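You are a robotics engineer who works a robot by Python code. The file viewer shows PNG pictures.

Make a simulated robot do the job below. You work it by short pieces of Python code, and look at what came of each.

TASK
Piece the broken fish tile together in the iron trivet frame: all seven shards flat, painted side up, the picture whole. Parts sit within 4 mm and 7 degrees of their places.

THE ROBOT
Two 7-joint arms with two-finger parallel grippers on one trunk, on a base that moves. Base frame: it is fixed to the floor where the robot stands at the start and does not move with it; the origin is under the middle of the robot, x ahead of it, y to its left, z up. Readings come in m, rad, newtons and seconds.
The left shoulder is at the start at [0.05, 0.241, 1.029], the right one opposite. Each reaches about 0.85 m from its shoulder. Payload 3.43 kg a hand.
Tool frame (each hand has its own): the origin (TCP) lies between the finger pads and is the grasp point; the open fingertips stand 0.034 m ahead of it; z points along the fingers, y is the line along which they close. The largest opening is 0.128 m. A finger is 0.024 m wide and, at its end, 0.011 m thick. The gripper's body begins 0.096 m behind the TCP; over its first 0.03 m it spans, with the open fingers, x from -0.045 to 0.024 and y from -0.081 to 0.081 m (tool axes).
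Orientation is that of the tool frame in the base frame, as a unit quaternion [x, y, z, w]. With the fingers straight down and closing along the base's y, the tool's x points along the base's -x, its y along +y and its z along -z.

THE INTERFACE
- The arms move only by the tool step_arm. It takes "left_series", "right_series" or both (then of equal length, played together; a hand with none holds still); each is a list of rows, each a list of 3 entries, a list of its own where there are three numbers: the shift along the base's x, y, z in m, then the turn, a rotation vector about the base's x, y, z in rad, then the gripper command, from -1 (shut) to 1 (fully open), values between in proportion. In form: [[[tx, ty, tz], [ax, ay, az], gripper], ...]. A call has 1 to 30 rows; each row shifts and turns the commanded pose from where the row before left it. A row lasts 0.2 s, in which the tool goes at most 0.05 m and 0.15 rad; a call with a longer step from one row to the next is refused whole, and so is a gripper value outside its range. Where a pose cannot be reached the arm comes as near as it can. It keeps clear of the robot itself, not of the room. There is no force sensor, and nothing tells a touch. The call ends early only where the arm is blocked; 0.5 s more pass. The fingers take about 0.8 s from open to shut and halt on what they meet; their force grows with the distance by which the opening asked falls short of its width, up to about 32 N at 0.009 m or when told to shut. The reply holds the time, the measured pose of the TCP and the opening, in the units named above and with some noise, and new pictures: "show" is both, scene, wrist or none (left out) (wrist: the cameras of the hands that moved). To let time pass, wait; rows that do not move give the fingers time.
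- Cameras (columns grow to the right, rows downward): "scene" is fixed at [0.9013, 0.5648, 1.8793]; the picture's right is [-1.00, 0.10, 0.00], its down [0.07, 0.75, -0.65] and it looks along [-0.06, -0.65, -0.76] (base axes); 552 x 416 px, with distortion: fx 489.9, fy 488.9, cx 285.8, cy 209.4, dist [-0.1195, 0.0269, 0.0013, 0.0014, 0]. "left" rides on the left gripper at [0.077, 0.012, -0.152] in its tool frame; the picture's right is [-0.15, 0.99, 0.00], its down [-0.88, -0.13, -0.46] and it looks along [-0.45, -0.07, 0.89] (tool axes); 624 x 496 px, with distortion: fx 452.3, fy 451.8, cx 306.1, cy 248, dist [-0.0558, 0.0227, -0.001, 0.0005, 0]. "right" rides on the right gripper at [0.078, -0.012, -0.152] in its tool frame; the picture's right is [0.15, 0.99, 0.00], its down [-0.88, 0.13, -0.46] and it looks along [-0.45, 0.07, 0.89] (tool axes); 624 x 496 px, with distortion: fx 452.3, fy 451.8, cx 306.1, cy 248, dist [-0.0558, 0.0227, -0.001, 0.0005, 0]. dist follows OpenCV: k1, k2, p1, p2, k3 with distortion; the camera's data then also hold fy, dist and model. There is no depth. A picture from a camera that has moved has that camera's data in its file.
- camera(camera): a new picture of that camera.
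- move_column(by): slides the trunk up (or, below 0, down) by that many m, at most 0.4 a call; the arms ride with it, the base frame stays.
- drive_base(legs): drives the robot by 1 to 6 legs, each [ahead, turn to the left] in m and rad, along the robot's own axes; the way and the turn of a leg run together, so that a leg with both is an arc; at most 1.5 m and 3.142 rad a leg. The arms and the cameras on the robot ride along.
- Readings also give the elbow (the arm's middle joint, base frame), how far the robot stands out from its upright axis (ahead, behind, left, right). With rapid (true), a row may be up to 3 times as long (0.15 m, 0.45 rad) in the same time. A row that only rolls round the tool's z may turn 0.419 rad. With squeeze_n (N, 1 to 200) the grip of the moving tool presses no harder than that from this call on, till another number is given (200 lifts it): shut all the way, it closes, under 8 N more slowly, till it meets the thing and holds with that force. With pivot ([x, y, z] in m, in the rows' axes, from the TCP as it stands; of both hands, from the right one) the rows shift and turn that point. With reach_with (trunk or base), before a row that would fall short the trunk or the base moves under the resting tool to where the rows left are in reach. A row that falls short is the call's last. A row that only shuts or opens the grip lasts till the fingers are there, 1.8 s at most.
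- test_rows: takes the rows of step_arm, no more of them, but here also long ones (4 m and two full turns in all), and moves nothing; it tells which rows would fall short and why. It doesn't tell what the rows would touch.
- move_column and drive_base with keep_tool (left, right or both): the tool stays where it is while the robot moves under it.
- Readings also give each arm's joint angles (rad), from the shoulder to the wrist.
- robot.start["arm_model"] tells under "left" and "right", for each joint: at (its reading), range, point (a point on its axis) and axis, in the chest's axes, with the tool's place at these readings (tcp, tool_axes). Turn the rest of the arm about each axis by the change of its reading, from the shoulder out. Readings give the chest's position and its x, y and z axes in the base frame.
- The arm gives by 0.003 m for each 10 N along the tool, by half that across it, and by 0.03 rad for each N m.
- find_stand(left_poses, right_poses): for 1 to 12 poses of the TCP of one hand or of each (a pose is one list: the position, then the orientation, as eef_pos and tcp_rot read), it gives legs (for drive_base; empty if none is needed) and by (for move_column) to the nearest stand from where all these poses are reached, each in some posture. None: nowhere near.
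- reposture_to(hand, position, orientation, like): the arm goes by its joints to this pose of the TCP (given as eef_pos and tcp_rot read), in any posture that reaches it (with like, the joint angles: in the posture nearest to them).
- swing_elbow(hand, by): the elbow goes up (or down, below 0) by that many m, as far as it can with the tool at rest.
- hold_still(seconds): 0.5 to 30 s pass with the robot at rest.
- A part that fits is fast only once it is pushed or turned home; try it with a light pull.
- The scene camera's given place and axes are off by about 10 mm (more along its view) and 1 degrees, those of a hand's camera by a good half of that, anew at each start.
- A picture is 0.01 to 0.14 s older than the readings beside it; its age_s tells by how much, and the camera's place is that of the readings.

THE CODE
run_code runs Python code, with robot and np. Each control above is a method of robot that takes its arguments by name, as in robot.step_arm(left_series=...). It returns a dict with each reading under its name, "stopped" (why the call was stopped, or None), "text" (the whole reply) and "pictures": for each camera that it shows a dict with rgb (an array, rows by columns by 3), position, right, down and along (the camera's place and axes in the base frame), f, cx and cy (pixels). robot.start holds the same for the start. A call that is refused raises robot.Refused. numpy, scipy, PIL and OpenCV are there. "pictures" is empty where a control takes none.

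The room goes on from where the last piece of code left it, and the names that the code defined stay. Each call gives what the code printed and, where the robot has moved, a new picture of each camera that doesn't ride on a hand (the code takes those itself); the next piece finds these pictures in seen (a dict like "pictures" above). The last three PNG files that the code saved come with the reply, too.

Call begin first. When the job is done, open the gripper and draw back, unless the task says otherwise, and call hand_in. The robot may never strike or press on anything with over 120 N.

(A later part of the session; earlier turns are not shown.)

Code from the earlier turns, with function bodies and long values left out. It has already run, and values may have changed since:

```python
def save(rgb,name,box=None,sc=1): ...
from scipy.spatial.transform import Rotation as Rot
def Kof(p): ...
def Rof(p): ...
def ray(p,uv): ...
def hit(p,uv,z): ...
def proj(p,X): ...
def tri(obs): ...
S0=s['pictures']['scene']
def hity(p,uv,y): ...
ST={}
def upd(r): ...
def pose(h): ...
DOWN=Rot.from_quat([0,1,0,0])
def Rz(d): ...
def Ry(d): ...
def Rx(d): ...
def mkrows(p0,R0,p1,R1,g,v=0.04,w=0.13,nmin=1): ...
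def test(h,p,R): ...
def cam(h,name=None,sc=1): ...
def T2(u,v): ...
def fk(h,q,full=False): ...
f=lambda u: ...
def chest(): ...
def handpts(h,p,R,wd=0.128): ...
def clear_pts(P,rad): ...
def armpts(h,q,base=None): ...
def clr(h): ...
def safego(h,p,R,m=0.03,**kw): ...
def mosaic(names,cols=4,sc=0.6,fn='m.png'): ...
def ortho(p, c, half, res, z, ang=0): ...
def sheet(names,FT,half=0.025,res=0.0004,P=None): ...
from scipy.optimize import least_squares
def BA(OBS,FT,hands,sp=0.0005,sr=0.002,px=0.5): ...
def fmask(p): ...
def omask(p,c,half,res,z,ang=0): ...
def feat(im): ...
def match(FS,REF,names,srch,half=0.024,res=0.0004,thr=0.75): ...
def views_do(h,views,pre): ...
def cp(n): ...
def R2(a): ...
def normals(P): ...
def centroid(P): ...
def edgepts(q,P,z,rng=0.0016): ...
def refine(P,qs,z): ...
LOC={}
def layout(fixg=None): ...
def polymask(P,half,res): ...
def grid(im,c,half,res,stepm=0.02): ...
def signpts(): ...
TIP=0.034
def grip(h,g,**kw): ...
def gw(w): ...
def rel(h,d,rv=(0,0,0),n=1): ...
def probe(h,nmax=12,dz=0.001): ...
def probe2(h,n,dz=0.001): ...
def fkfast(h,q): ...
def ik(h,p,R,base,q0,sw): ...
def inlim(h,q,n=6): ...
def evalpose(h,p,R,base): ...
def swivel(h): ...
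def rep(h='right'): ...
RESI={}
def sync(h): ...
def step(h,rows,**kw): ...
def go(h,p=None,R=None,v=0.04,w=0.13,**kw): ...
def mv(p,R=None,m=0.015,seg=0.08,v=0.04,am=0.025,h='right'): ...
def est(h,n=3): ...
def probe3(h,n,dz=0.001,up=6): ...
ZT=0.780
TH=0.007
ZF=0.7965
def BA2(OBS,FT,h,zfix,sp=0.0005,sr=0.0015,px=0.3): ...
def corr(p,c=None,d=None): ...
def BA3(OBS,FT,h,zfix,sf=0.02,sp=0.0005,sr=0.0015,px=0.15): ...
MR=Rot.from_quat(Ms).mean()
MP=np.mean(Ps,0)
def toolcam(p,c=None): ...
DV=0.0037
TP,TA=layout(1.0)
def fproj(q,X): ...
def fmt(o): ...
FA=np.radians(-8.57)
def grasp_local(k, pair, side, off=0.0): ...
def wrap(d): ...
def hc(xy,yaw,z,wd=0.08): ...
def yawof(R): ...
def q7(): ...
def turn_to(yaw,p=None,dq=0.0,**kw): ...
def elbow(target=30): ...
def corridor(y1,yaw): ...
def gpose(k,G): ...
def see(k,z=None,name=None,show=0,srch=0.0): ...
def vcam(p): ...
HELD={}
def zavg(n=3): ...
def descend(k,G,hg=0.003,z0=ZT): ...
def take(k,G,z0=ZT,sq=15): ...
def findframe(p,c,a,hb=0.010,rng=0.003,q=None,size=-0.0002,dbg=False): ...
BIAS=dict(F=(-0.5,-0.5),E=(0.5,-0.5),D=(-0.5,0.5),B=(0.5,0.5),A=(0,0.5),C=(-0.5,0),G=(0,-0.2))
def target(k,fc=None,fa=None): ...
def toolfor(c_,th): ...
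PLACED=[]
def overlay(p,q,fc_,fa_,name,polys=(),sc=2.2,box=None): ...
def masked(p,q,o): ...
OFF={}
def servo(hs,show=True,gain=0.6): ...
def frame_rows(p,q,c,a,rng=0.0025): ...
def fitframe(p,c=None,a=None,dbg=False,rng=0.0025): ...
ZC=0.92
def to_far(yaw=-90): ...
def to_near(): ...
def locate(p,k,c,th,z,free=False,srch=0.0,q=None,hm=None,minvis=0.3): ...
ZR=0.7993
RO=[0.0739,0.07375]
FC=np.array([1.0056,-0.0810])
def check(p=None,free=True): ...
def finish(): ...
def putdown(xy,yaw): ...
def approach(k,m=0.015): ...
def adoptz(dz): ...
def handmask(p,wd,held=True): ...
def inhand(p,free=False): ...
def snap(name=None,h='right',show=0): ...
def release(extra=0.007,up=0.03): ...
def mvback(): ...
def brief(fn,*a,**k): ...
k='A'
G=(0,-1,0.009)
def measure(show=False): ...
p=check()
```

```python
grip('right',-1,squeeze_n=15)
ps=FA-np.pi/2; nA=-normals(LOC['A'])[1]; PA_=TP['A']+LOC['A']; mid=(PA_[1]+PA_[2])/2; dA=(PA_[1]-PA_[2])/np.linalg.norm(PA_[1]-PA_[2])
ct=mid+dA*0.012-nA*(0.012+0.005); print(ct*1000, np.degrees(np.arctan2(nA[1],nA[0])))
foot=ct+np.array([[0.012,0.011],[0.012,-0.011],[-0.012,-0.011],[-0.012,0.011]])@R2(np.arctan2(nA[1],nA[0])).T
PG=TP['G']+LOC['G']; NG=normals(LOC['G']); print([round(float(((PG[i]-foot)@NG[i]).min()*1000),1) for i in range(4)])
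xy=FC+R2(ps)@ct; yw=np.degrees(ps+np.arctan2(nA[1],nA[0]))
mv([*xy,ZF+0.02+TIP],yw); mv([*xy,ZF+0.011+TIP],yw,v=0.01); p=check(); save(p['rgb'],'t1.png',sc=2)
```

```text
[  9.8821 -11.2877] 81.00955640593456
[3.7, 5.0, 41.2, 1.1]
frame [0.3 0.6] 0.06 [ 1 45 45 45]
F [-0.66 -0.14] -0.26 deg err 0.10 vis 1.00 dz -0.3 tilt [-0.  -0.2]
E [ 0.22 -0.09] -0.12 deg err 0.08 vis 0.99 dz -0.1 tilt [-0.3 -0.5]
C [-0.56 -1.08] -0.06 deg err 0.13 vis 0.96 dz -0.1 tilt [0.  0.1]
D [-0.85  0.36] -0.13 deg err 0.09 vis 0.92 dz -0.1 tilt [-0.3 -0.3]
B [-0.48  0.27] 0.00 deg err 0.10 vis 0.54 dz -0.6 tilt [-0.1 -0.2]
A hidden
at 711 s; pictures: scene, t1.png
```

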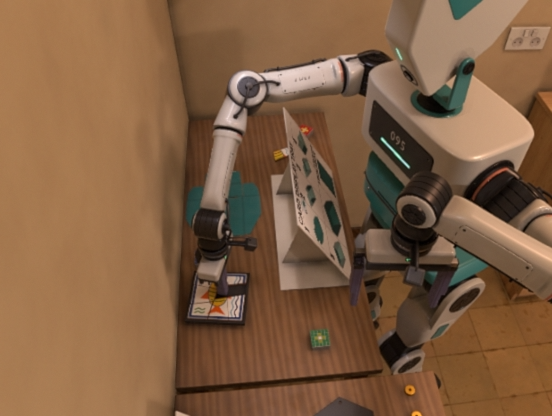

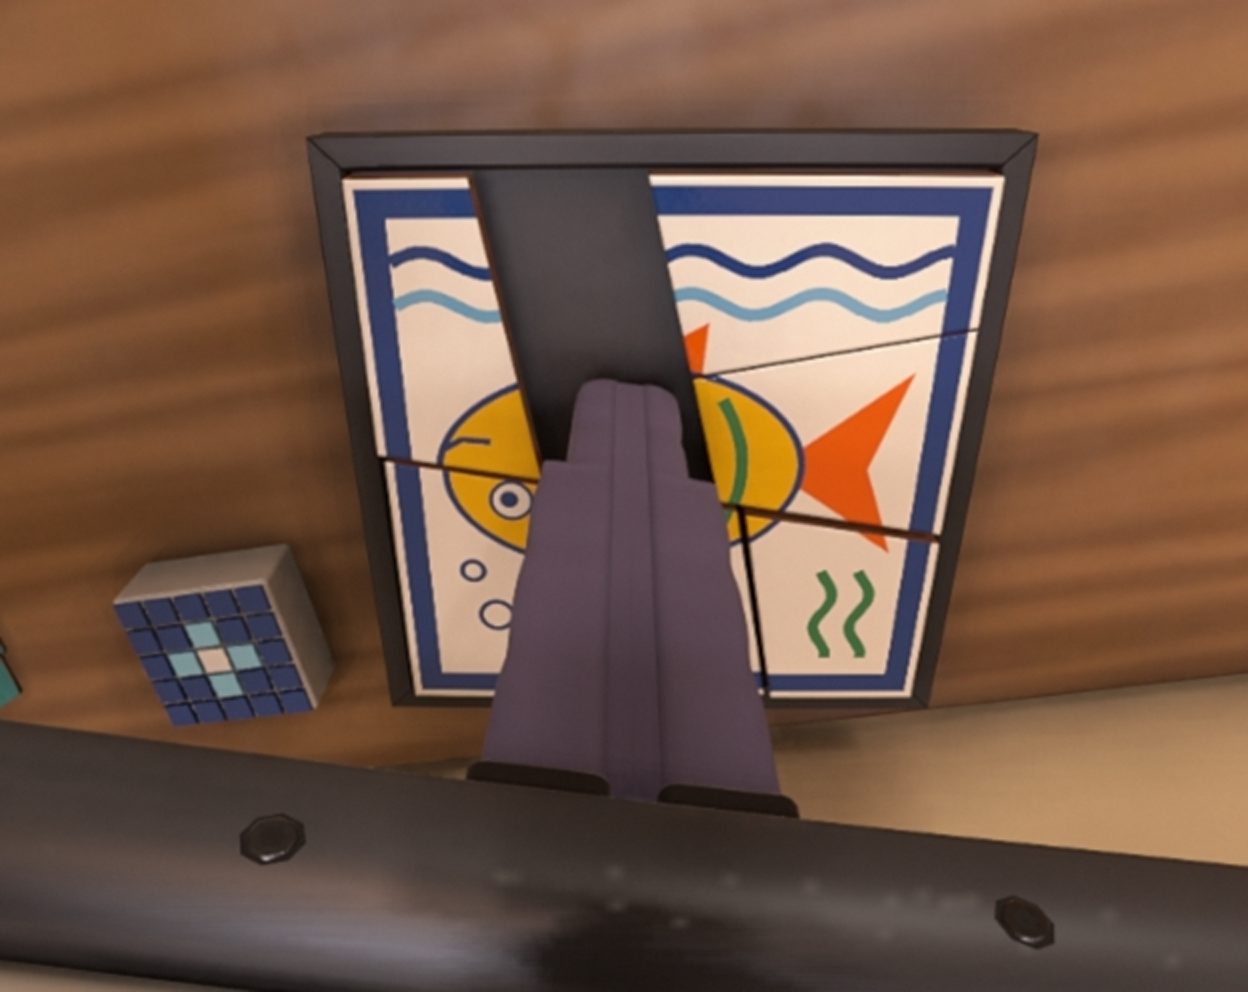

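```python
def fingerpos():
    p=snap('f'); q,fc_,fa_,cnt,dz=fitframe(p); Rt=Rot.from_matrix(Rof(p))*MR.inv(); pt=p['position']-Rt.apply(MP)+[0,0,dz]; tip=pt+Rt.apply([0,0,0.03])
    t=R2(-(fa_-np.pi/2))@(tip[:2]-fc_); s_=(t-mid)@nA+0.012; d_=(t-mid)@dA
    oA=locate(p,'A',fc_+R2(fa_-np.pi/2)@(TP['A']+OFF['A'][:2]),fa_-np.pi/2,ZF+TH+DV,q=q,minvis=0.05)
    print('face %.2f along %.1f tip %.1f frame %s'%(s_*1000,d_*1000,(pt[2]-TIP-ZF)*1000,((fc_-FC)*1000).round(1)),cnt); return s_,d_,pt[2]-TIP-ZF
def tv(v): return R2(ps)@v
s_,d_,z_=fingerpos(); rel('right',[*tv(dA*(0.014-d_)+nA*(-0.004-s_)),0])
s_,d_,z_=fingerpos(); rel('right',[0,0,0.0025-z_],n=4)
for tgt in(-0.0015,-0.0003,0.0005,0.001):
    s_,d_,z_=fingerpos(); rel('right',[*tv(nA*(tgt-s_)),0],n=2)
fingerpos()
rel('right',[*tv(-nA*0.004),0],n=2); rel('right',[0,0,0.04],n=4)
grip('right',gw(0.125)); mv([0.99,-0.08,0.88],-8); p=check(); save(p['rgb'],'t1.png',sc=2)
```

```text
face -5.27 along 12.0 tip 11.0 frame [0.4 0.6] [ 0 45 45 45]
face -3.67 along 13.9 tip 11.1 frame [ 0.3 -0.4] [13 45 45 45]
face -4.83 along 14.6 tip 2.3 frame [-1.1 -0.8] [14 45 45 45]
face -0.80 along 14.9 tip 2.2 frame [0.2 0.2] [ 0 45 45 45]
face 0.17 along 14.7 tip 2.4 frame [ 1.8 -0.6] [11 45 45 45]
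face 0.63 along 14.5 tip 2.3 frame [-0.2 -0.7] [ 0 45 45 45]
face 0.65 along 14.5 tip 2.3 frame [-0.2 -0.7] [ 0 45 45 45]
frame [-0.   0.8] 0.14 [42 45 45 33]
F [-0.74 -0.09] -0.24 deg err 0.09 vis 1.00 dz -0.2 tilt [-0.1 -0.1]
E [ 0.22 -0.05] -0.16 deg err 0.08 vis 1.00 dz 0.2 tilt [-0.3 -0.7]
C [-0.65 -0.98] -0.04 deg err 0.10 vis 1.00 dz -0.3 tilt [-0.1  0.4]
D [-0.94  0.55] -0.19 deg err 0.08 vis 1.00 dz -0.0 tilt [-0.4 -0.2]
B [-0.44  0.41] 0.00 deg err 0.08 vis 1.00 dz -0.4 tilt [-0.1 -0.1]
A [-0.43  0.4 ] 0.04 deg err 0.10 vis 1.00 dz -1.6 tilt [-0.1 -0.2]
at 723 s; pictures: scene, t1.png
```

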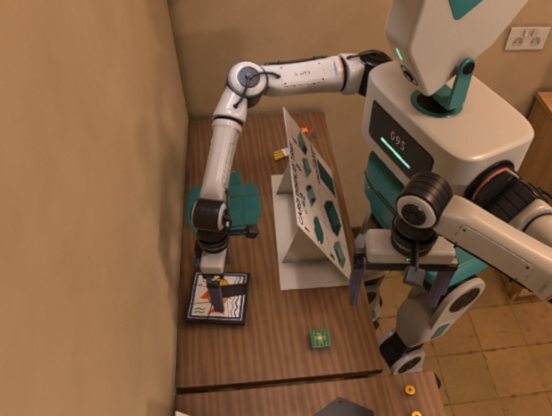

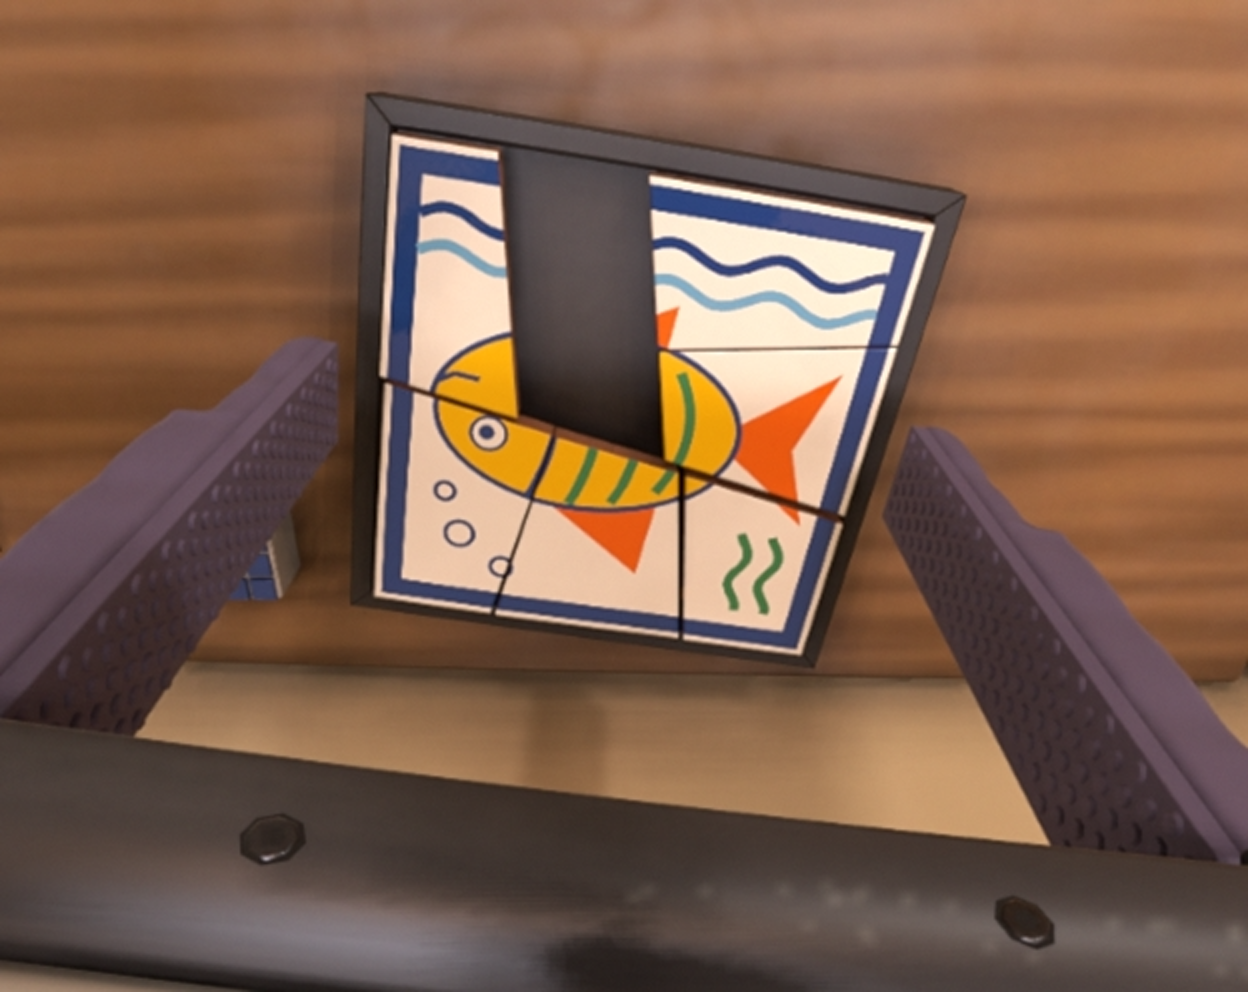

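```python
k='G';G=(0,-1,0.0); xy,yw,w=gpose(k,G); print(xy,wrap(yw),w,clear_pts(*handpts('right',np.r_[xy,ZT+TIP],Rz(yw)*DOWN,0.09)))
grip('right',gw(w+0.018)); to_far(); turn_to(yw,[0.92,-0.66,0.90]); rep()
for p_ in([0.88,-0.66,0.90],[0.84,-0.65,0.89],[0.81,-0.635,0.88],[xy[0],xy[1]-0.01,0.865]): mv(p_,yw,m=0.025,am=0.03); rep()
see(k,name='t',show=1.3);
```

```text
[ 0.7834 -0.608 ] 96.87638266337103 0.0717373496831861 {'sign': 0.038, 'wx': 0.24, 'wy': 0.122}
[ 0.9611 -0.6499  0.9202] sw 3.5 arm [0.148, 0.096, 0.07] hand [0.115, 0.058, 0.13] [1.859, 1.752, -1.993, 1.611, -1.627, 1.436, -1.518] cz 1.2147
[ 0.9204 -0.6594  0.8982] sw -0.2 arm [0.135, 0.139, 0.065] hand [0.111, 0.103, 0.07] [1.962, 1.911, -2.082, 1.728, -1.716, 1.449, 1.663] cz 1.2163
[ 0.8804 -0.6598  0.8998] sw -3.5 arm [0.125, 0.176, 0.067] hand [0.104, 0.143, 0.071] [1.962, 2.046, -2.051, 1.857, -1.778, 1.503, 1.667] cz 1.2198
[ 0.8391 -0.6508  0.8891] sw -2.7 arm [0.105, 0.217, 0.071] hand [0.085, 0.184, 0.079] [1.897, 2.171, -2.033, 1.993, -1.819, 1.482, 1.682] cz 1.2195
[ 0.8078 -0.633   0.8821] sw -3.0 arm [0.084, 0.249, 0.079] hand [0.064, 0.216, 0.096] [1.883, 2.272, -2.053, 2.11, -1.864, 1.466, 1.703] cz 1.22
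[ 0.7838 -0.6157  0.8669] sw -1.1 arm [0.066, 0.276, 0.083] hand [0.046, 0.24, 0.114] [1.848, 2.339, -2.096, 2.199, -1.916, 1.426, 1.738] cz 1.2164
G c [ 0.7846 -0.6087] th -78.29 err 0.25 vis 1.00 moved [-0.2963 -0.928 ]
at 749 s; pictures: scene, v_t.png
```

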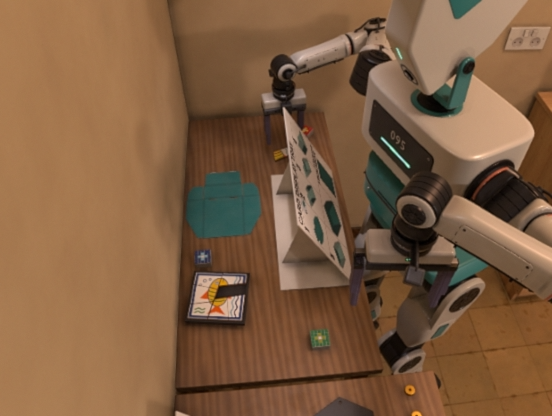

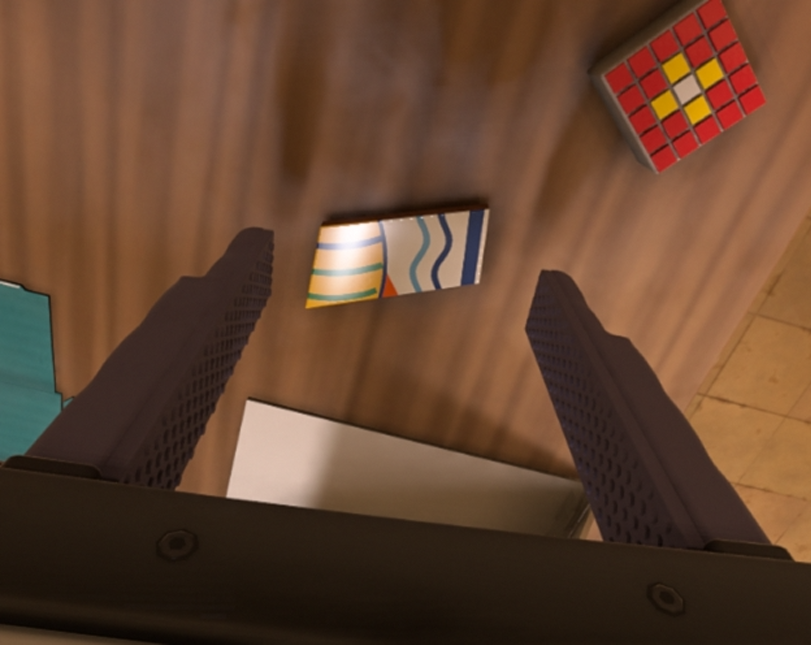

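```python
G=(0,-1,0.006); descend(k,G,hg=0.0025); rep(); take(k,G)
mv([0.80,-0.64,0.845]); mv([0.86,-0.66,0.845]); rep()
putdown([0.92,-0.67],180)
G=(1,-1,0.0); xy,yw,w=gpose(k,G); print(xy,wrap(yw),w); grip('right',gw(w+0.014)); turn_to(yw,[*xy,0.86]); rep(); see(k,name='t',show=1.3);
```

```text
G c [ 0.7842 -0.6079] th -78.45 err 0.26 vis 1.00 moved [-0.3909  0.84  ]
tip height 2.0999999999999908 2.345186992762538 tilt [-0.01    0.1618]
[ 0.7835 -0.614   0.8161] sw 7.5 arm [0.047, 0.273, 0.076] hand [0.045, 0.24, 0.116] [1.817, 2.258, -2.274, 2.126, -1.99, 1.236, 1.796] cz 1.2162
width 0.0694 [np.float64(0.06675615204674465), np.float64(0.07074111015589782)] want [ 0.006  -0.0015] -175.35698819691473
shut  c [ 0.0061 -0.0014] th -175.50 err 0.24 vis 0.98
       c [ 0.0063 -0.0013] th -175.66 err 0.24 vis 0.98 z -0.0257 tilt [-0.1 -0.5]
lifted c [ 0.0061 -0.0014] th -175.52 err 0.24 vis 0.98 0.0694
       c [ 0.0063 -0.0013] th -175.68 err 0.24 vis 0.98 z -0.0258 tilt [-0.1 -0.5] z expected -0.02534518699276256
[ 0.8613 -0.6596  0.8442] sw 4.4 arm [0.103, 0.197, 0.067] hand [0.102, 0.162, 0.07] [1.916, 2.068, -2.206, 1.841, -1.822, 1.306, 1.66] cz 1.2216
c [ 0.0057 -0.0015] th -175.53 err 0.18 vis 0.97 z -0.0245 tilt [-0.4 -0.2]
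G c [ 0.9137 -0.669 ] th 4.39 err 0.16 vis 1.00 moved [ 0.034  -0.3087]
[ 0.9141 -0.6689] 106.17690858955996 0.03473398616664172
[ 0.9165 -0.6691  0.8603] sw 14.7 arm [0.134, 0.14, 0.064] hand [0.137, 0.105, 0.064] [1.655, 1.831, -2.037, 1.653, -1.62, 1.192, 1.477] cz 1.2244
G c [ 0.9131 -0.6683] th 4.31 err 0.27 vis 1.00 moved [-0.6079  0.6588]
at 774 s; pictures: scene, v_g1.png, v_t.png
```

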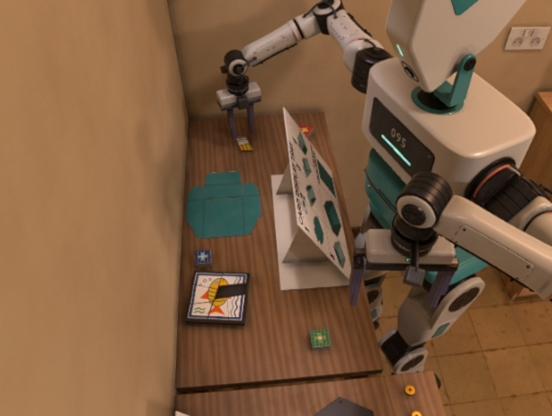

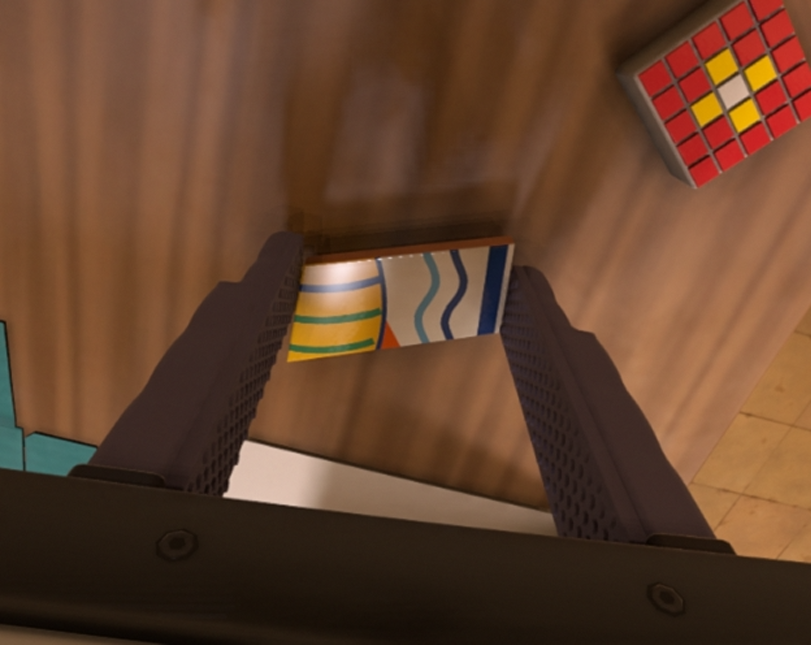

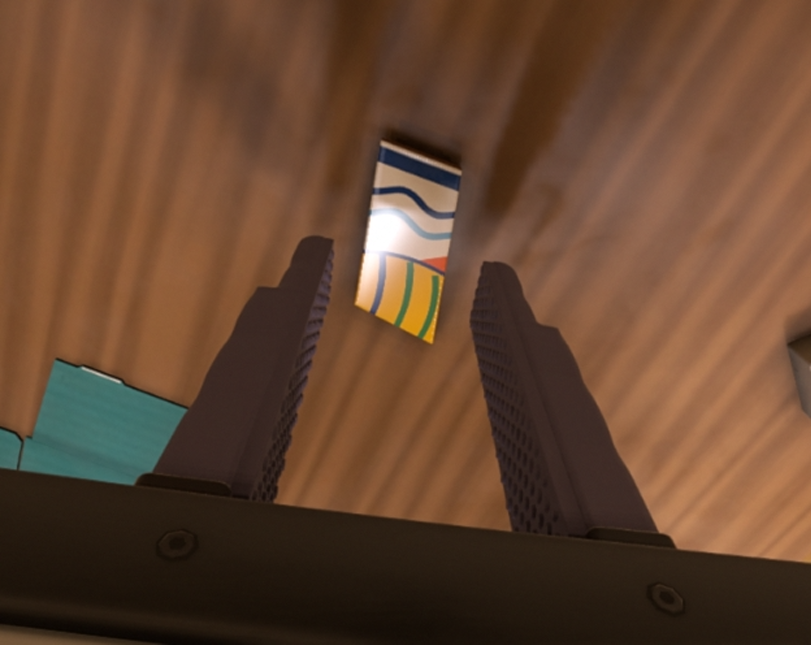

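```python
G=(1,-1,0.004); descend(k,G,hg=0.0038); take(k,G,sq=20)
turn_to(-80,[0.96,-0.65,ZC]); to_near()
BIAS['G']=(-0.25,0.1); approach('G'); e=brief(servo,[0.012,0.0095,0.0095])
```

```text
G c [ 0.9134 -0.6682] th 4.10 err 0.26 vis 1.00 moved [0.2182 0.1115]
tip height 2.8999999999999027 3.658230452674882 tilt [ 0.2742 -0.2072]
width 0.0331 [np.float64(0.03324164584499481), np.float64(0.03452079469212074)] want [0.004  0.0004] -101.78956518211636
shut  c [0.0042 0.0004] th -101.24 err 0.25 vis 0.97
       c [0.0041 0.0004] th -101.42 err 0.24 vis 0.97 z -0.0263 tilt [ 1.6 -0.6]
lifted c [0.0042 0.0004] th -101.23 err 0.24 vis 0.97 0.0331
       c [0.0041 0.0003] th -101.42 err 0.23 vis 0.97 z -0.0261 tilt [ 1.5 -0.6] z expected -0.026658230452674903
[ 0.9614 -0.2099  0.9183] sw 34.4 arm [0.14, 0.095, 0.313] hand [0.073, 0.057, 0.569] [1.957, 0.571, -2.325, 1.758, -1.3, 1.0, -0.412] cz 1.2243
c [0.0034 0.0002] th -101.21 err 0.14 vis 0.97 z -0.0247 tilt [-0.2  0.1] -0.026658230452674903
[ 0.9699 -0.0919] 2.7885405172882827
[ 0.9686 -0.0903  0.8525] sw 33.9 arm [0.114, 0.089, 0.381] hand [0.062, 0.087, 0.666] [1.696, 0.206, -2.229, 1.346, -1.272, 0.995, -1.829] cz 1.2195
bottom 18.2 at(tile) [-0.79 -1.43] eth -0.16 | in hand dz 2.0 tilt [-0.4  0.1] | shift [-0.   0.1] [ 1  1 45 45]
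bottom 11.8 at(tile) [0.04 0.08] eth -0.11 | in hand dz 2.2 tilt [-0.5  0.1] | shift [0.1 0.1] [ 0 22 45 43]
bottom 9.0 at(tile) [-0.04  0.06] eth -0.12 | in hand dz 2.1 tilt [-0.4  0.1] | shift [0.2 0. ] [ 0 21 45 44]
bottom 8.9 at(tile) [-0.01 -0.95] eth -0.11 | in hand dz 2.2 tilt [-0.5  0.1] | shift [0.1 0. ] [ 0 21 45 44]
       F at [-0.71 -0.05] -0.28 err 0.09
       E at [ 0.11 -0.05] -0.15 err 0.09
       A at [-0.43  0.31] 0.14 err 0.10
at 809 s; pictures: scene, v_g1.png, m.png
```

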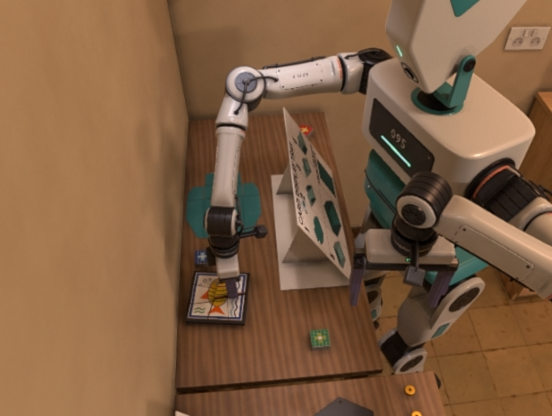

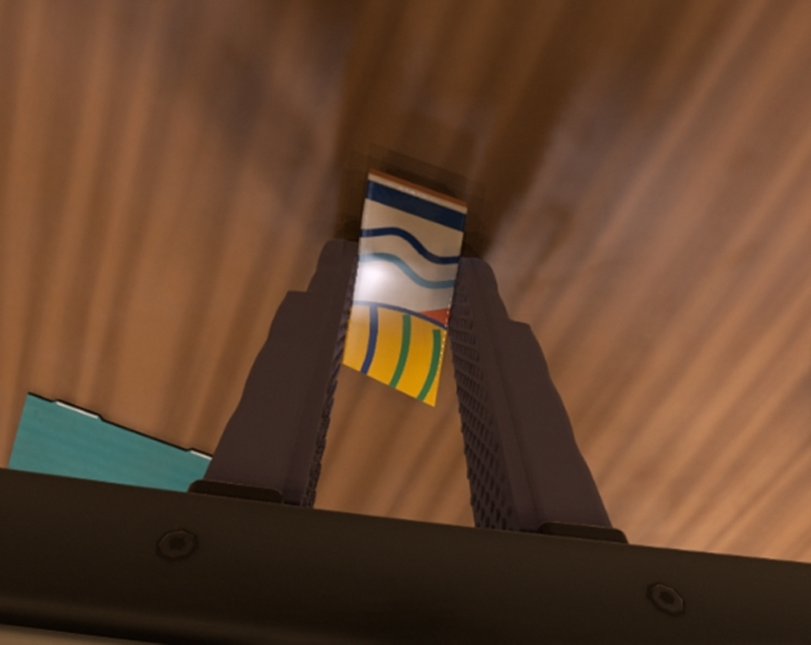

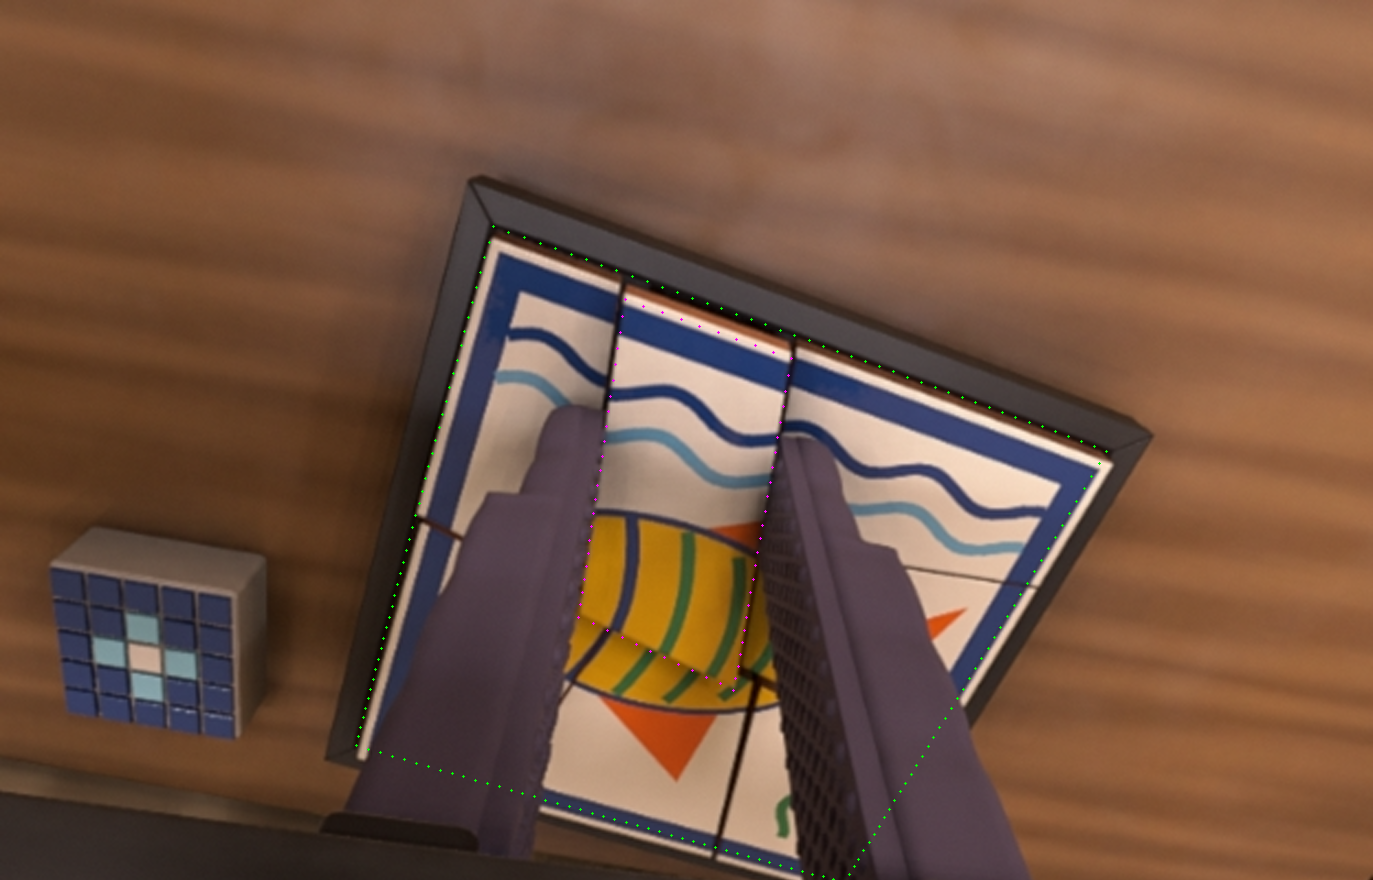

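```python
adoptz(0.0013); BIAS['G']=(-0.25,0.1)
e=brief(servo,[0.009,0.0085],show=False,gain=0.5)
```

```text
bottom 10.1 at(tile) [ 0.2  -1.38] eth -0.17 | in hand dz 0.7 tilt [-0.4  0.2] | shift [0.1 0. ] [ 0 21 45 44]
bottom 9.1 at(tile) [ 0.21 -0.44] eth -0.18 | in hand dz 0.9 tilt [-0.5  0.2] | shift [0.1 0. ] [ 0  3 45 45]
bottom 9.6 at(tile) [-0.83  0.27] eth -0.21 | in hand dz 0.9 tilt [-0.5  0.1] | shift [0.1 0.2] [ 9 22 45 43]
       F at [-0.74 -0.15] -0.21 err 0.09
       E at [ 0.42 -0.05] -0.15 err 0.09
       A at [-0.45  0.87] 0.22 err 0.08
at 811 s; pictures: scene
```

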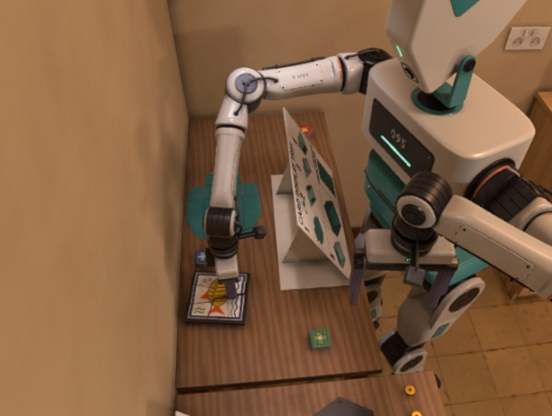

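```python
def fitall(p):
    q=corr(p); rows=frame_rows(p,q,FC,FA); rows=rows[rows[:,0]>0]; d=ray(q,rows[:,2:]); o=q['position'].copy(); j=rows[:,0]; r0=np.where(rows[:,1]>0,RO[1],RO[0]); tt=FA-np.pi/2; N={}
    for k in PLACED:
        oj=locate(p,k,FC+R2(tt)@(TP[k]+OFF[k][:2]),tt+OFF[k][2],ZF+TH+DV,q=q,minvis=0.3)
        if oj is not None and oj['err']<0.25: N[k]=oj
    def rp(x): return np.array([R2(np.pi/2-x[2])@(o[:2]+(oj['c']-o[:2])*(1+x[3]/(o[2]-ZF-TH-DV))-x[:2])-TP[k]-OFF[k][:2] for k,oj in N.items()])*1000
    def rf(x):
        X=o[:2]+d[:,:2]*((ZR+DV-o[2]-x[3])/d[:,2])[:,None]-x[:2]; an=x[2]+j*np.pi/2; return (X[:,0]*np.cos(an)+X[:,1]*np.sin(an)-r0)*1000
    x=least_squares(lambda x:np.r_[rf(x)/0.4,rp(x).ravel()/0.1,x[3]/0.0007],np.r_[FC,FA,0],loss='soft_l1',x_scale=0.001).x
    q['position']=o+[0,0,x[3]]; return q,x[:2],x[2],x[3],dict(zip(N,rp(x).round(1).tolist()))
def measure(show=False):
    k=HELD['k']; p=snap('m'); q,fc_,fa_,dz,rs=fitall(p); assert np.linalg.norm(fc_-FC)<0.003
    o=inhand(p); of=inhand(p,True); assert o['err']<0.4 and np.linalg.norm(o['c']-HELD['c'])<0.002,o
    Rt=Rot.from_matrix(Rof(p))*MR.inv(); pt=p['position']-Rt.apply(MP)+[0,0,dz]; Rv=Rt*DOWN.inv()
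    cw=pt+Rv.apply(np.r_[o['c'],HELD['z']]); thw=np.radians(yawof(Rt))+o['th']
    ct,tt=target(k,fc_,fa_); e=ct-cw[:2]; et=np.radians(wrap(np.degrees(tt-thw))); hb=cw[2]-DV-0.0003-TH-ZF
    print('bottom %.1f at(tile) %s eth %.2f | in hand dz %.1f tilt %s | camdz %.1f %s'%(hb*1000,((R2(-tt)@(cw[:2]-fc_)-TP[k])*1000).round(2),np.degrees(et),(of['x'][3]-HELD['z'])*1000,np.degrees(of['x'][4:]).round(1),dz*1000,rs))
    if show: overlay(p,q,fc_,fa_,'m.png',[(ct+LOC[k]@R2(tt).T,cw[2],(255,0,255))])
    return e,et,hb
e=servo([0.0082],show=False,gain=0.6)
```

```text
bottom 9.1 at(tile) [-0.78  0.15] eth -0.16 | in hand dz 0.9 tilt [-0.5  0.1] | camdz -1.0 {'F': [0.0, -0.0], 'E': [0.2, -0.1], 'A': [0.1, 0.4]}
bottom 7.7 at(tile) [-0.79  0.25] eth 0.31 | in hand dz 0.9 tilt [-0.6  0.2] | camdz 0.0 {'F': [0.1, 0.0], 'E': [0.0, 0.0], 'A': [0.0, -0.0]}
at 813 s; pictures: scene
```

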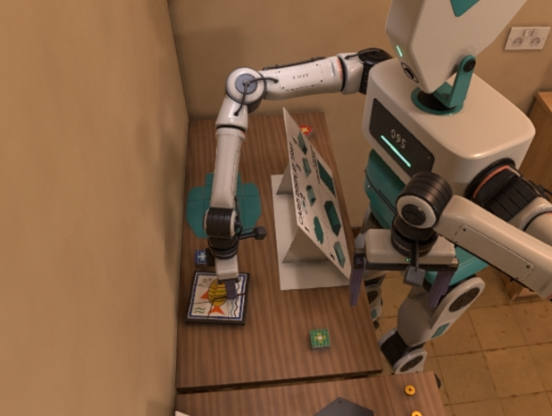

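```python
e=servo([0.0064,0.0054],gain=0.6); print(np.array(RESI['right'][-5:])[:,:3]*1000)
```

```text
bottom 7.7 at(tile) [-0.81  0.25] eth 0.32 | in hand dz 0.9 tilt [-0.5  0.1] | camdz 0.1 {'F': [0.1, 0.0], 'E': [0.0, 0.0], 'A': [0.1, -0.1]}
bottom 7.0 at(tile) [-0.81 -0.64] eth -0.13 | in hand dz 0.8 tilt [-0.4  0.2] | camdz 0.5 {'F': [0.2, 0.0], 'E': [-0.0, 0.1], 'A': [0.0, -0.0]}
bottom 5.7 at(tile) [-0.27  0.36] eth -0.15 | in hand dz 0.8 tilt [-0.5  0.1] | camdz 0.1 {'F': [0.1, 0.0], 'E': [0.1, -0.0], 'A': [0.0, -0.0]}
[[-0.7006 -0.0428 -0.5689]
 [-1.7028  1.5723 -0.3374]
 [-1.4272  0.8804 -0.1345]
 [-2.6856  1.499   0.0668]
 [-2.1777  0.7001  0.7886]]
at 815 s; pictures: scene, m.png
```

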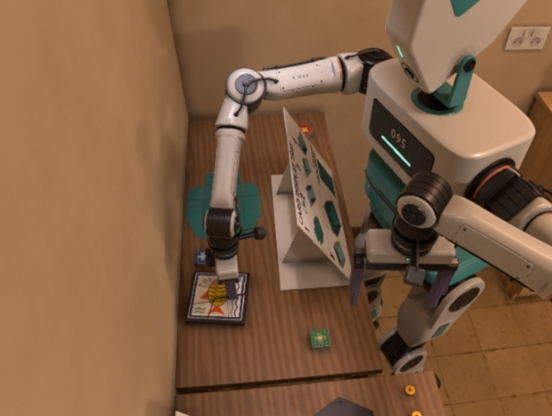

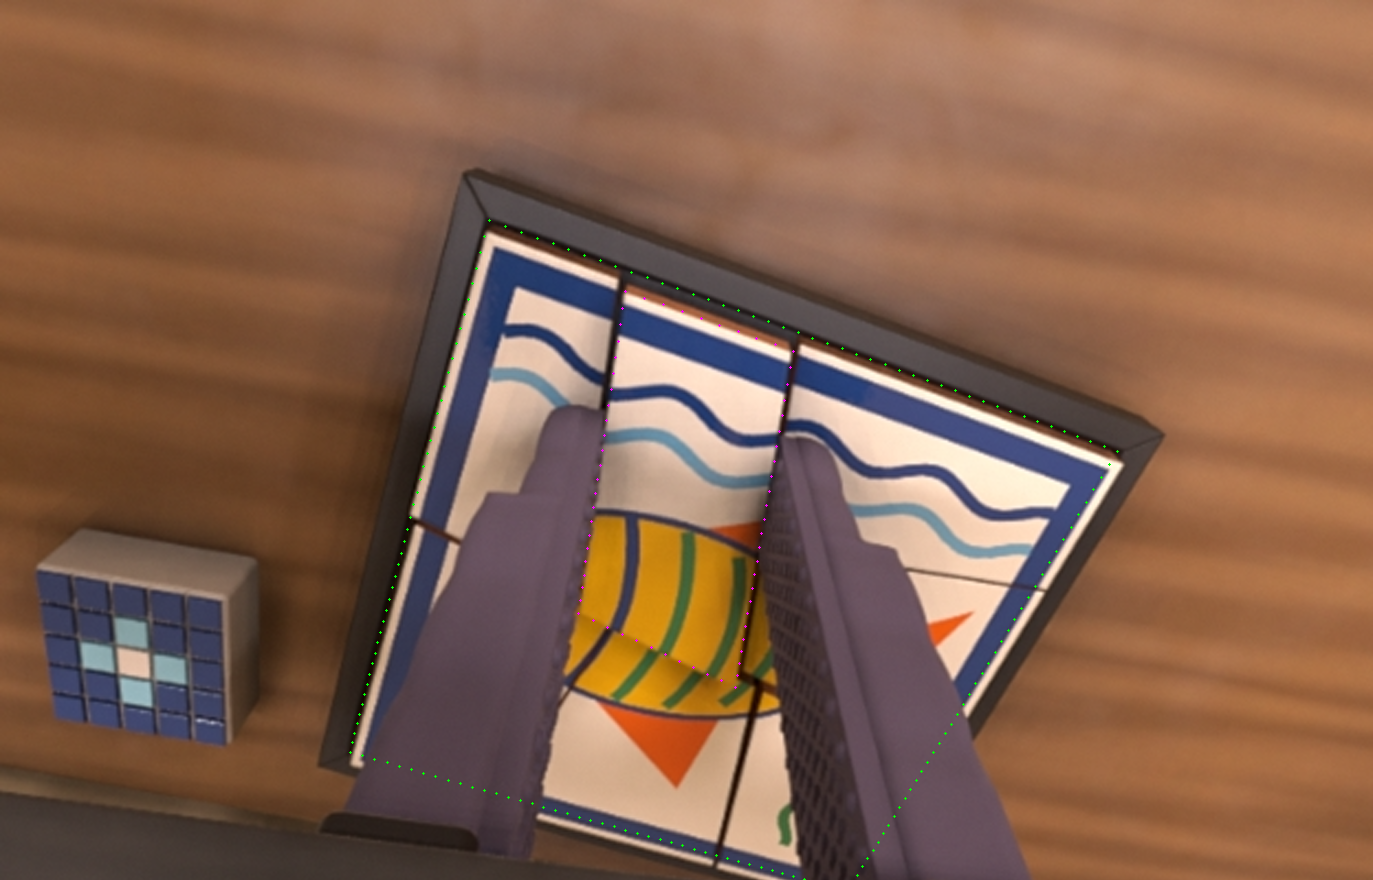

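```python
BIAS['G']=(-0.25,0.4); e,et,hb=servo([0.005],show=False,gain=0.5)
if np.abs(e).max()<0.0008:
    finish(); grip('right',gw(0.125)); mv([0.99,-0.08,0.88],-8); p=check(); save(p['rgb'],'t1.png',sc=2)
```

```text
bottom 5.7 at(tile) [-0.26  0.36] eth -0.15 | in hand dz 0.8 tilt [-0.4  0.2] | camdz 0.1 {'F': [0.2, 0.0], 'E': [0.1, -0.0], 'A': [0.0, -0.0]}
bottom 5.7 at(tile) [-0.26  0.36] eth -0.14 | in hand dz 0.9 tilt [-0.5  0.1] | camdz 0.3 {'F': [0.2, 0.0], 'E': [0.1, 0.0], 'A': [0.0, -0.1]}
frame [-0.6 -1.2] 0.1 [ 0 20 45 29]
F [1.33 0.32] -0.04 deg err 0.09 vis 0.70 dz -0.3 tilt [ 0.  -0.2]
E [-1.62 -0.59] -0.30 deg err 0.10 vis 0.51 dz 0.5 tilt [-0.8 -0.4]
C hidden
D hidden
B hidden
A [-0.36  0.44] 0.09 deg err 0.10 vis 0.98 dz -1.0 tilt [-0.2 -0.2]
G [-0.27  0.29] -0.34 deg err 0.14 vis 1.00 dz 0.9 tilt [-0.7 -0.1]
frame [-0.4 -0.6] 0.11 [12 45 45 34]
F [1.25 0.22] -0.02 deg err 0.08 vis 1.00 dz -0.1 tilt [-0.3 -0.2]
E [-1.52 -0.64] -0.19 deg err 0.08 vis 1.00 dz 0.1 tilt [-0.3  0. ]
C [-0.6 -1. ] -0.00 deg err 0.10 vis 1.00 dz -0.2 tilt [-0.1  0.3]
D [-0.92  0.56] -0.17 deg err 0.07 vis 1.00 dz 0.0 tilt [-0.3 -0.1]
B [-0.41  0.4 ] 0.02 deg err 0.08 vis 1.00 dz -0.1 tilt [-0.2  0.1]
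A [-0.39  0.4 ] 0.04 deg err 0.09 vis 1.00 dz -1.6 tilt [-0.1 -0.2]
G [-0.25  0.25] -0.33 deg err 0.12 vis 1.00 dz 0.4 tilt [-0.4 -0.2]
at 822 s; pictures: scene, t1.png
```

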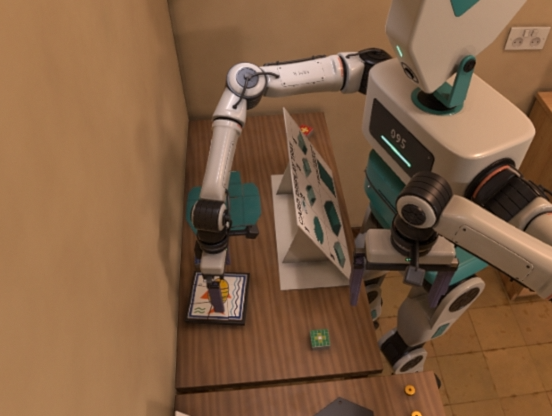

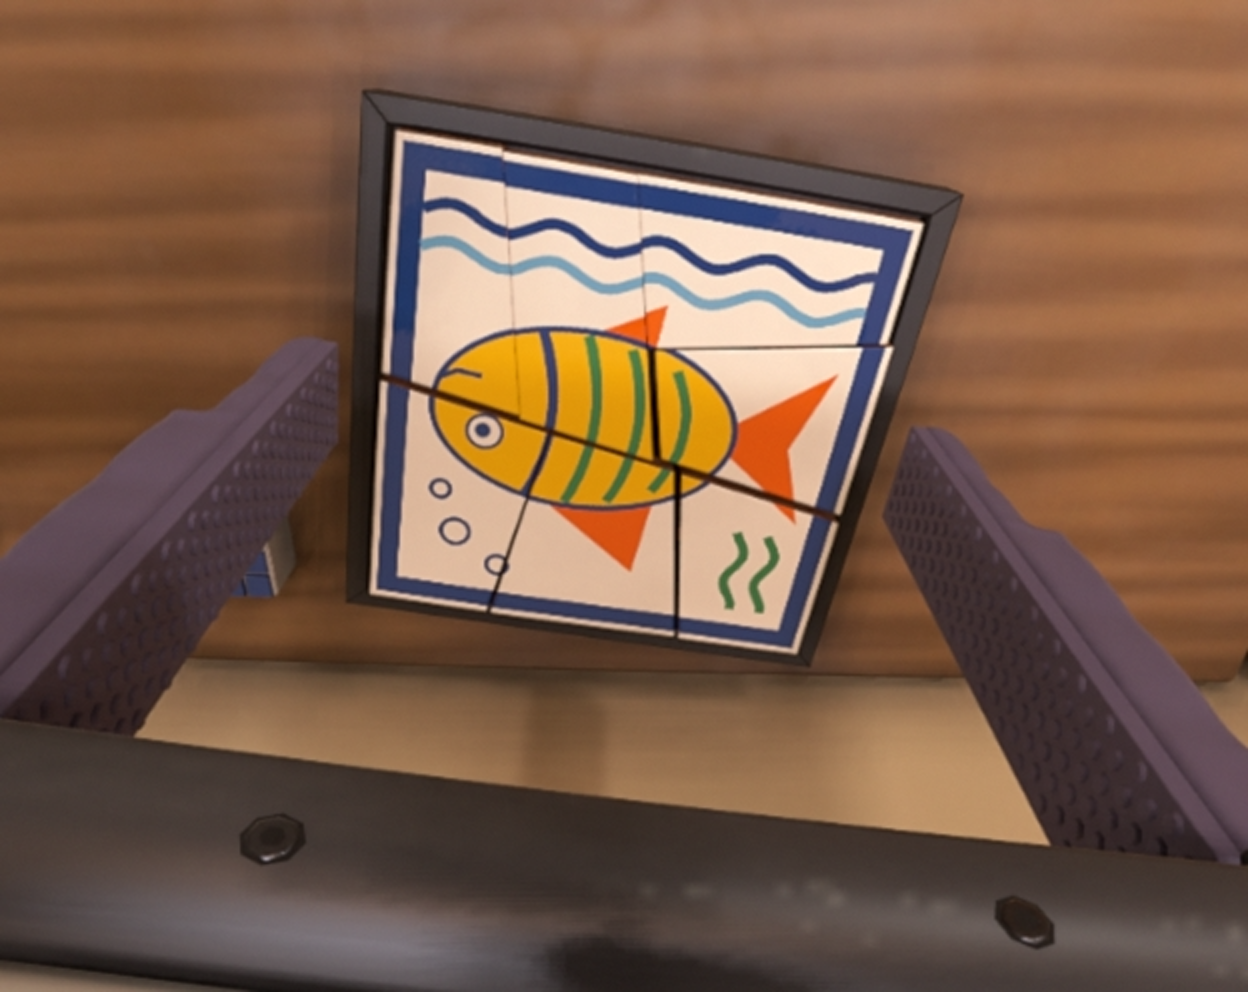

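```python
mv([0.97,-0.09,0.89]); turn_to(-90,[0.985,-0.10,0.885]); p1=check()
turn_to(175,[0.97,-0.085,0.89]); p2=check()
q,fc_,fa_,_,_=fitframe(p1); q2,fc2,fa2,_,_=fitframe(p2)
save(np.hstack([ortho(q,fc_,0.082,0.00022,ZF+TH+DV,fa_),ortho(q2,fc2,0.082,0.00022,ZF+TH+DV,fa2)]),'m.png')
```

```text
frame [-0.4 -1. ] 0.12 [29 18 39 45]
F [1.26 0.37] -0.14 deg err 0.37 vis 0.92 dz -0.2 tilt [ 2.6 -0.7]
E [-1.55 -0.54] -0.16 deg err 0.13 vis 1.00 dz 0.1 tilt [0.1 1.1]
C [-0.56 -0.83] -0.05 deg err 0.13 vis 0.99 dz 0.5 tilt [-0.4  2.2]
D [-0.88  0.71] -0.14 deg err 0.09 vis 1.00 dz -0.5 tilt [-0.4 -0. ]
B [-0.5   0.42] 0.06 deg err 0.08 vis 1.00 dz -0.8 tilt [-0.1  0. ]
A [-0.41  0.5 ] 0.08 deg err 0.09 vis 0.99 dz -1.9 tilt [-0.   0.1]
G [-0.27  0.34] -0.44 deg err 0.19 vis 1.00 dz -0.2 tilt [1.1 1.9]
frame [ 1.3 -0.6] 0.09 [ 0 28 44 45]
F [1.28 0.42] 0.02 deg err 0.08 vis 1.00 dz -0.5 tilt [-0.1  0. ]
E [-1.57 -0.42] -0.26 deg err 0.09 vis 1.00 dz -0.9 tilt [-0.3  0.4]
C [-0.47 -0.85] -0.08 deg err 0.25 vis 1.00 dz -3.9 tilt [-2.   1.6]
D [-0.84  0.8 ] -0.12 deg err 0.08 vis 0.53 dz -0.7 tilt [0.5 0.1]
B [-0.47  0.53] 0.01 deg err 0.17 vis 0.94 dz -1.5 tilt [ 0.4 -0.3]
A [-0.34  0.71] 0.10 deg err 0.17 vis 0.70 dz -1.0 tilt [16.  -0.4]
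G [-0.24  0.45] -0.30 deg err 0.16 vis 1.00 dz -1.2 tilt [-0.6  0.2]
at 831 s; pictures: scene, m.png
```

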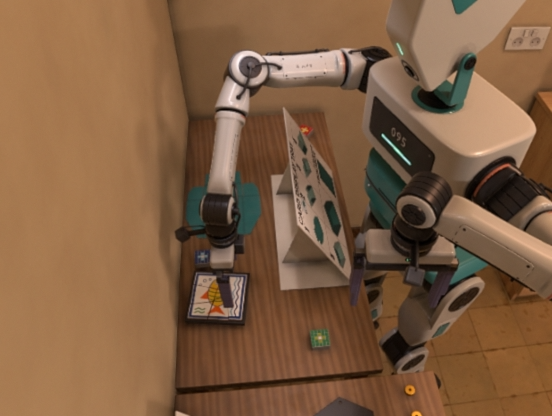

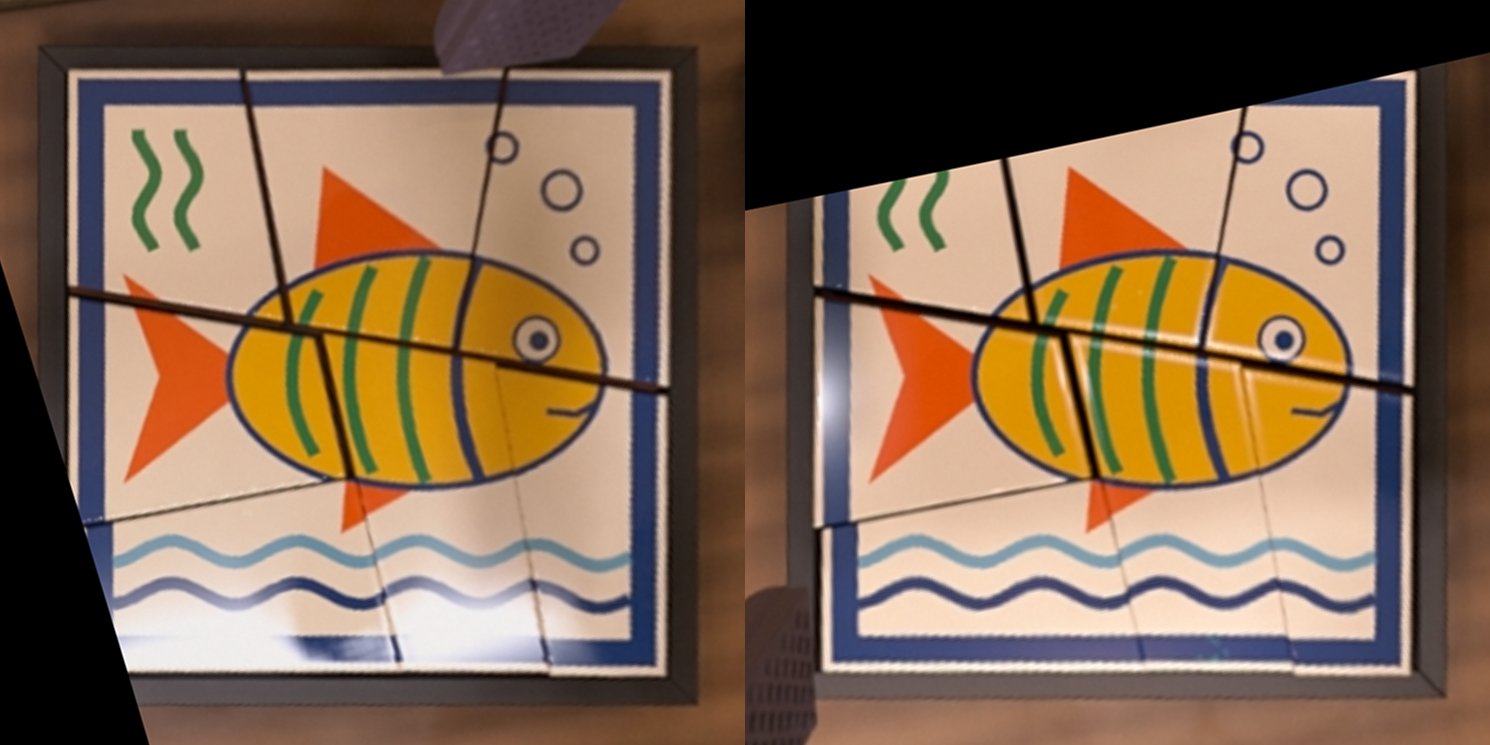

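```python
turn_to(-60,[0.96,-0.12,0.95]); mv([0.95,-0.14,1.17]); mv([0.80,-0.25,1.19]); grip('right',1,squeeze_n=200); rep()
upd(robot.hold_still(seconds=3)); sc=cam('scene')
save(np.hstack([S0['rgb'][90:416,160:450],sc['rgb'][90:416,160:450]]),'s.png',sc=2.6)
print(ST['left_gripper_width'],ST['right_gripper_width'])
```

```text
[ 0.8023 -0.2505  1.1894] sw 15.8 arm [0.203, 0.228, 0.221] hand [0.119, 0.212, 0.509] [2.409, 0.831, -1.73, 2.136, -0.85, 1.676, -0.443] cz 1.2182
0.128 0.128
at 845 s; pictures: scene, s.png
```

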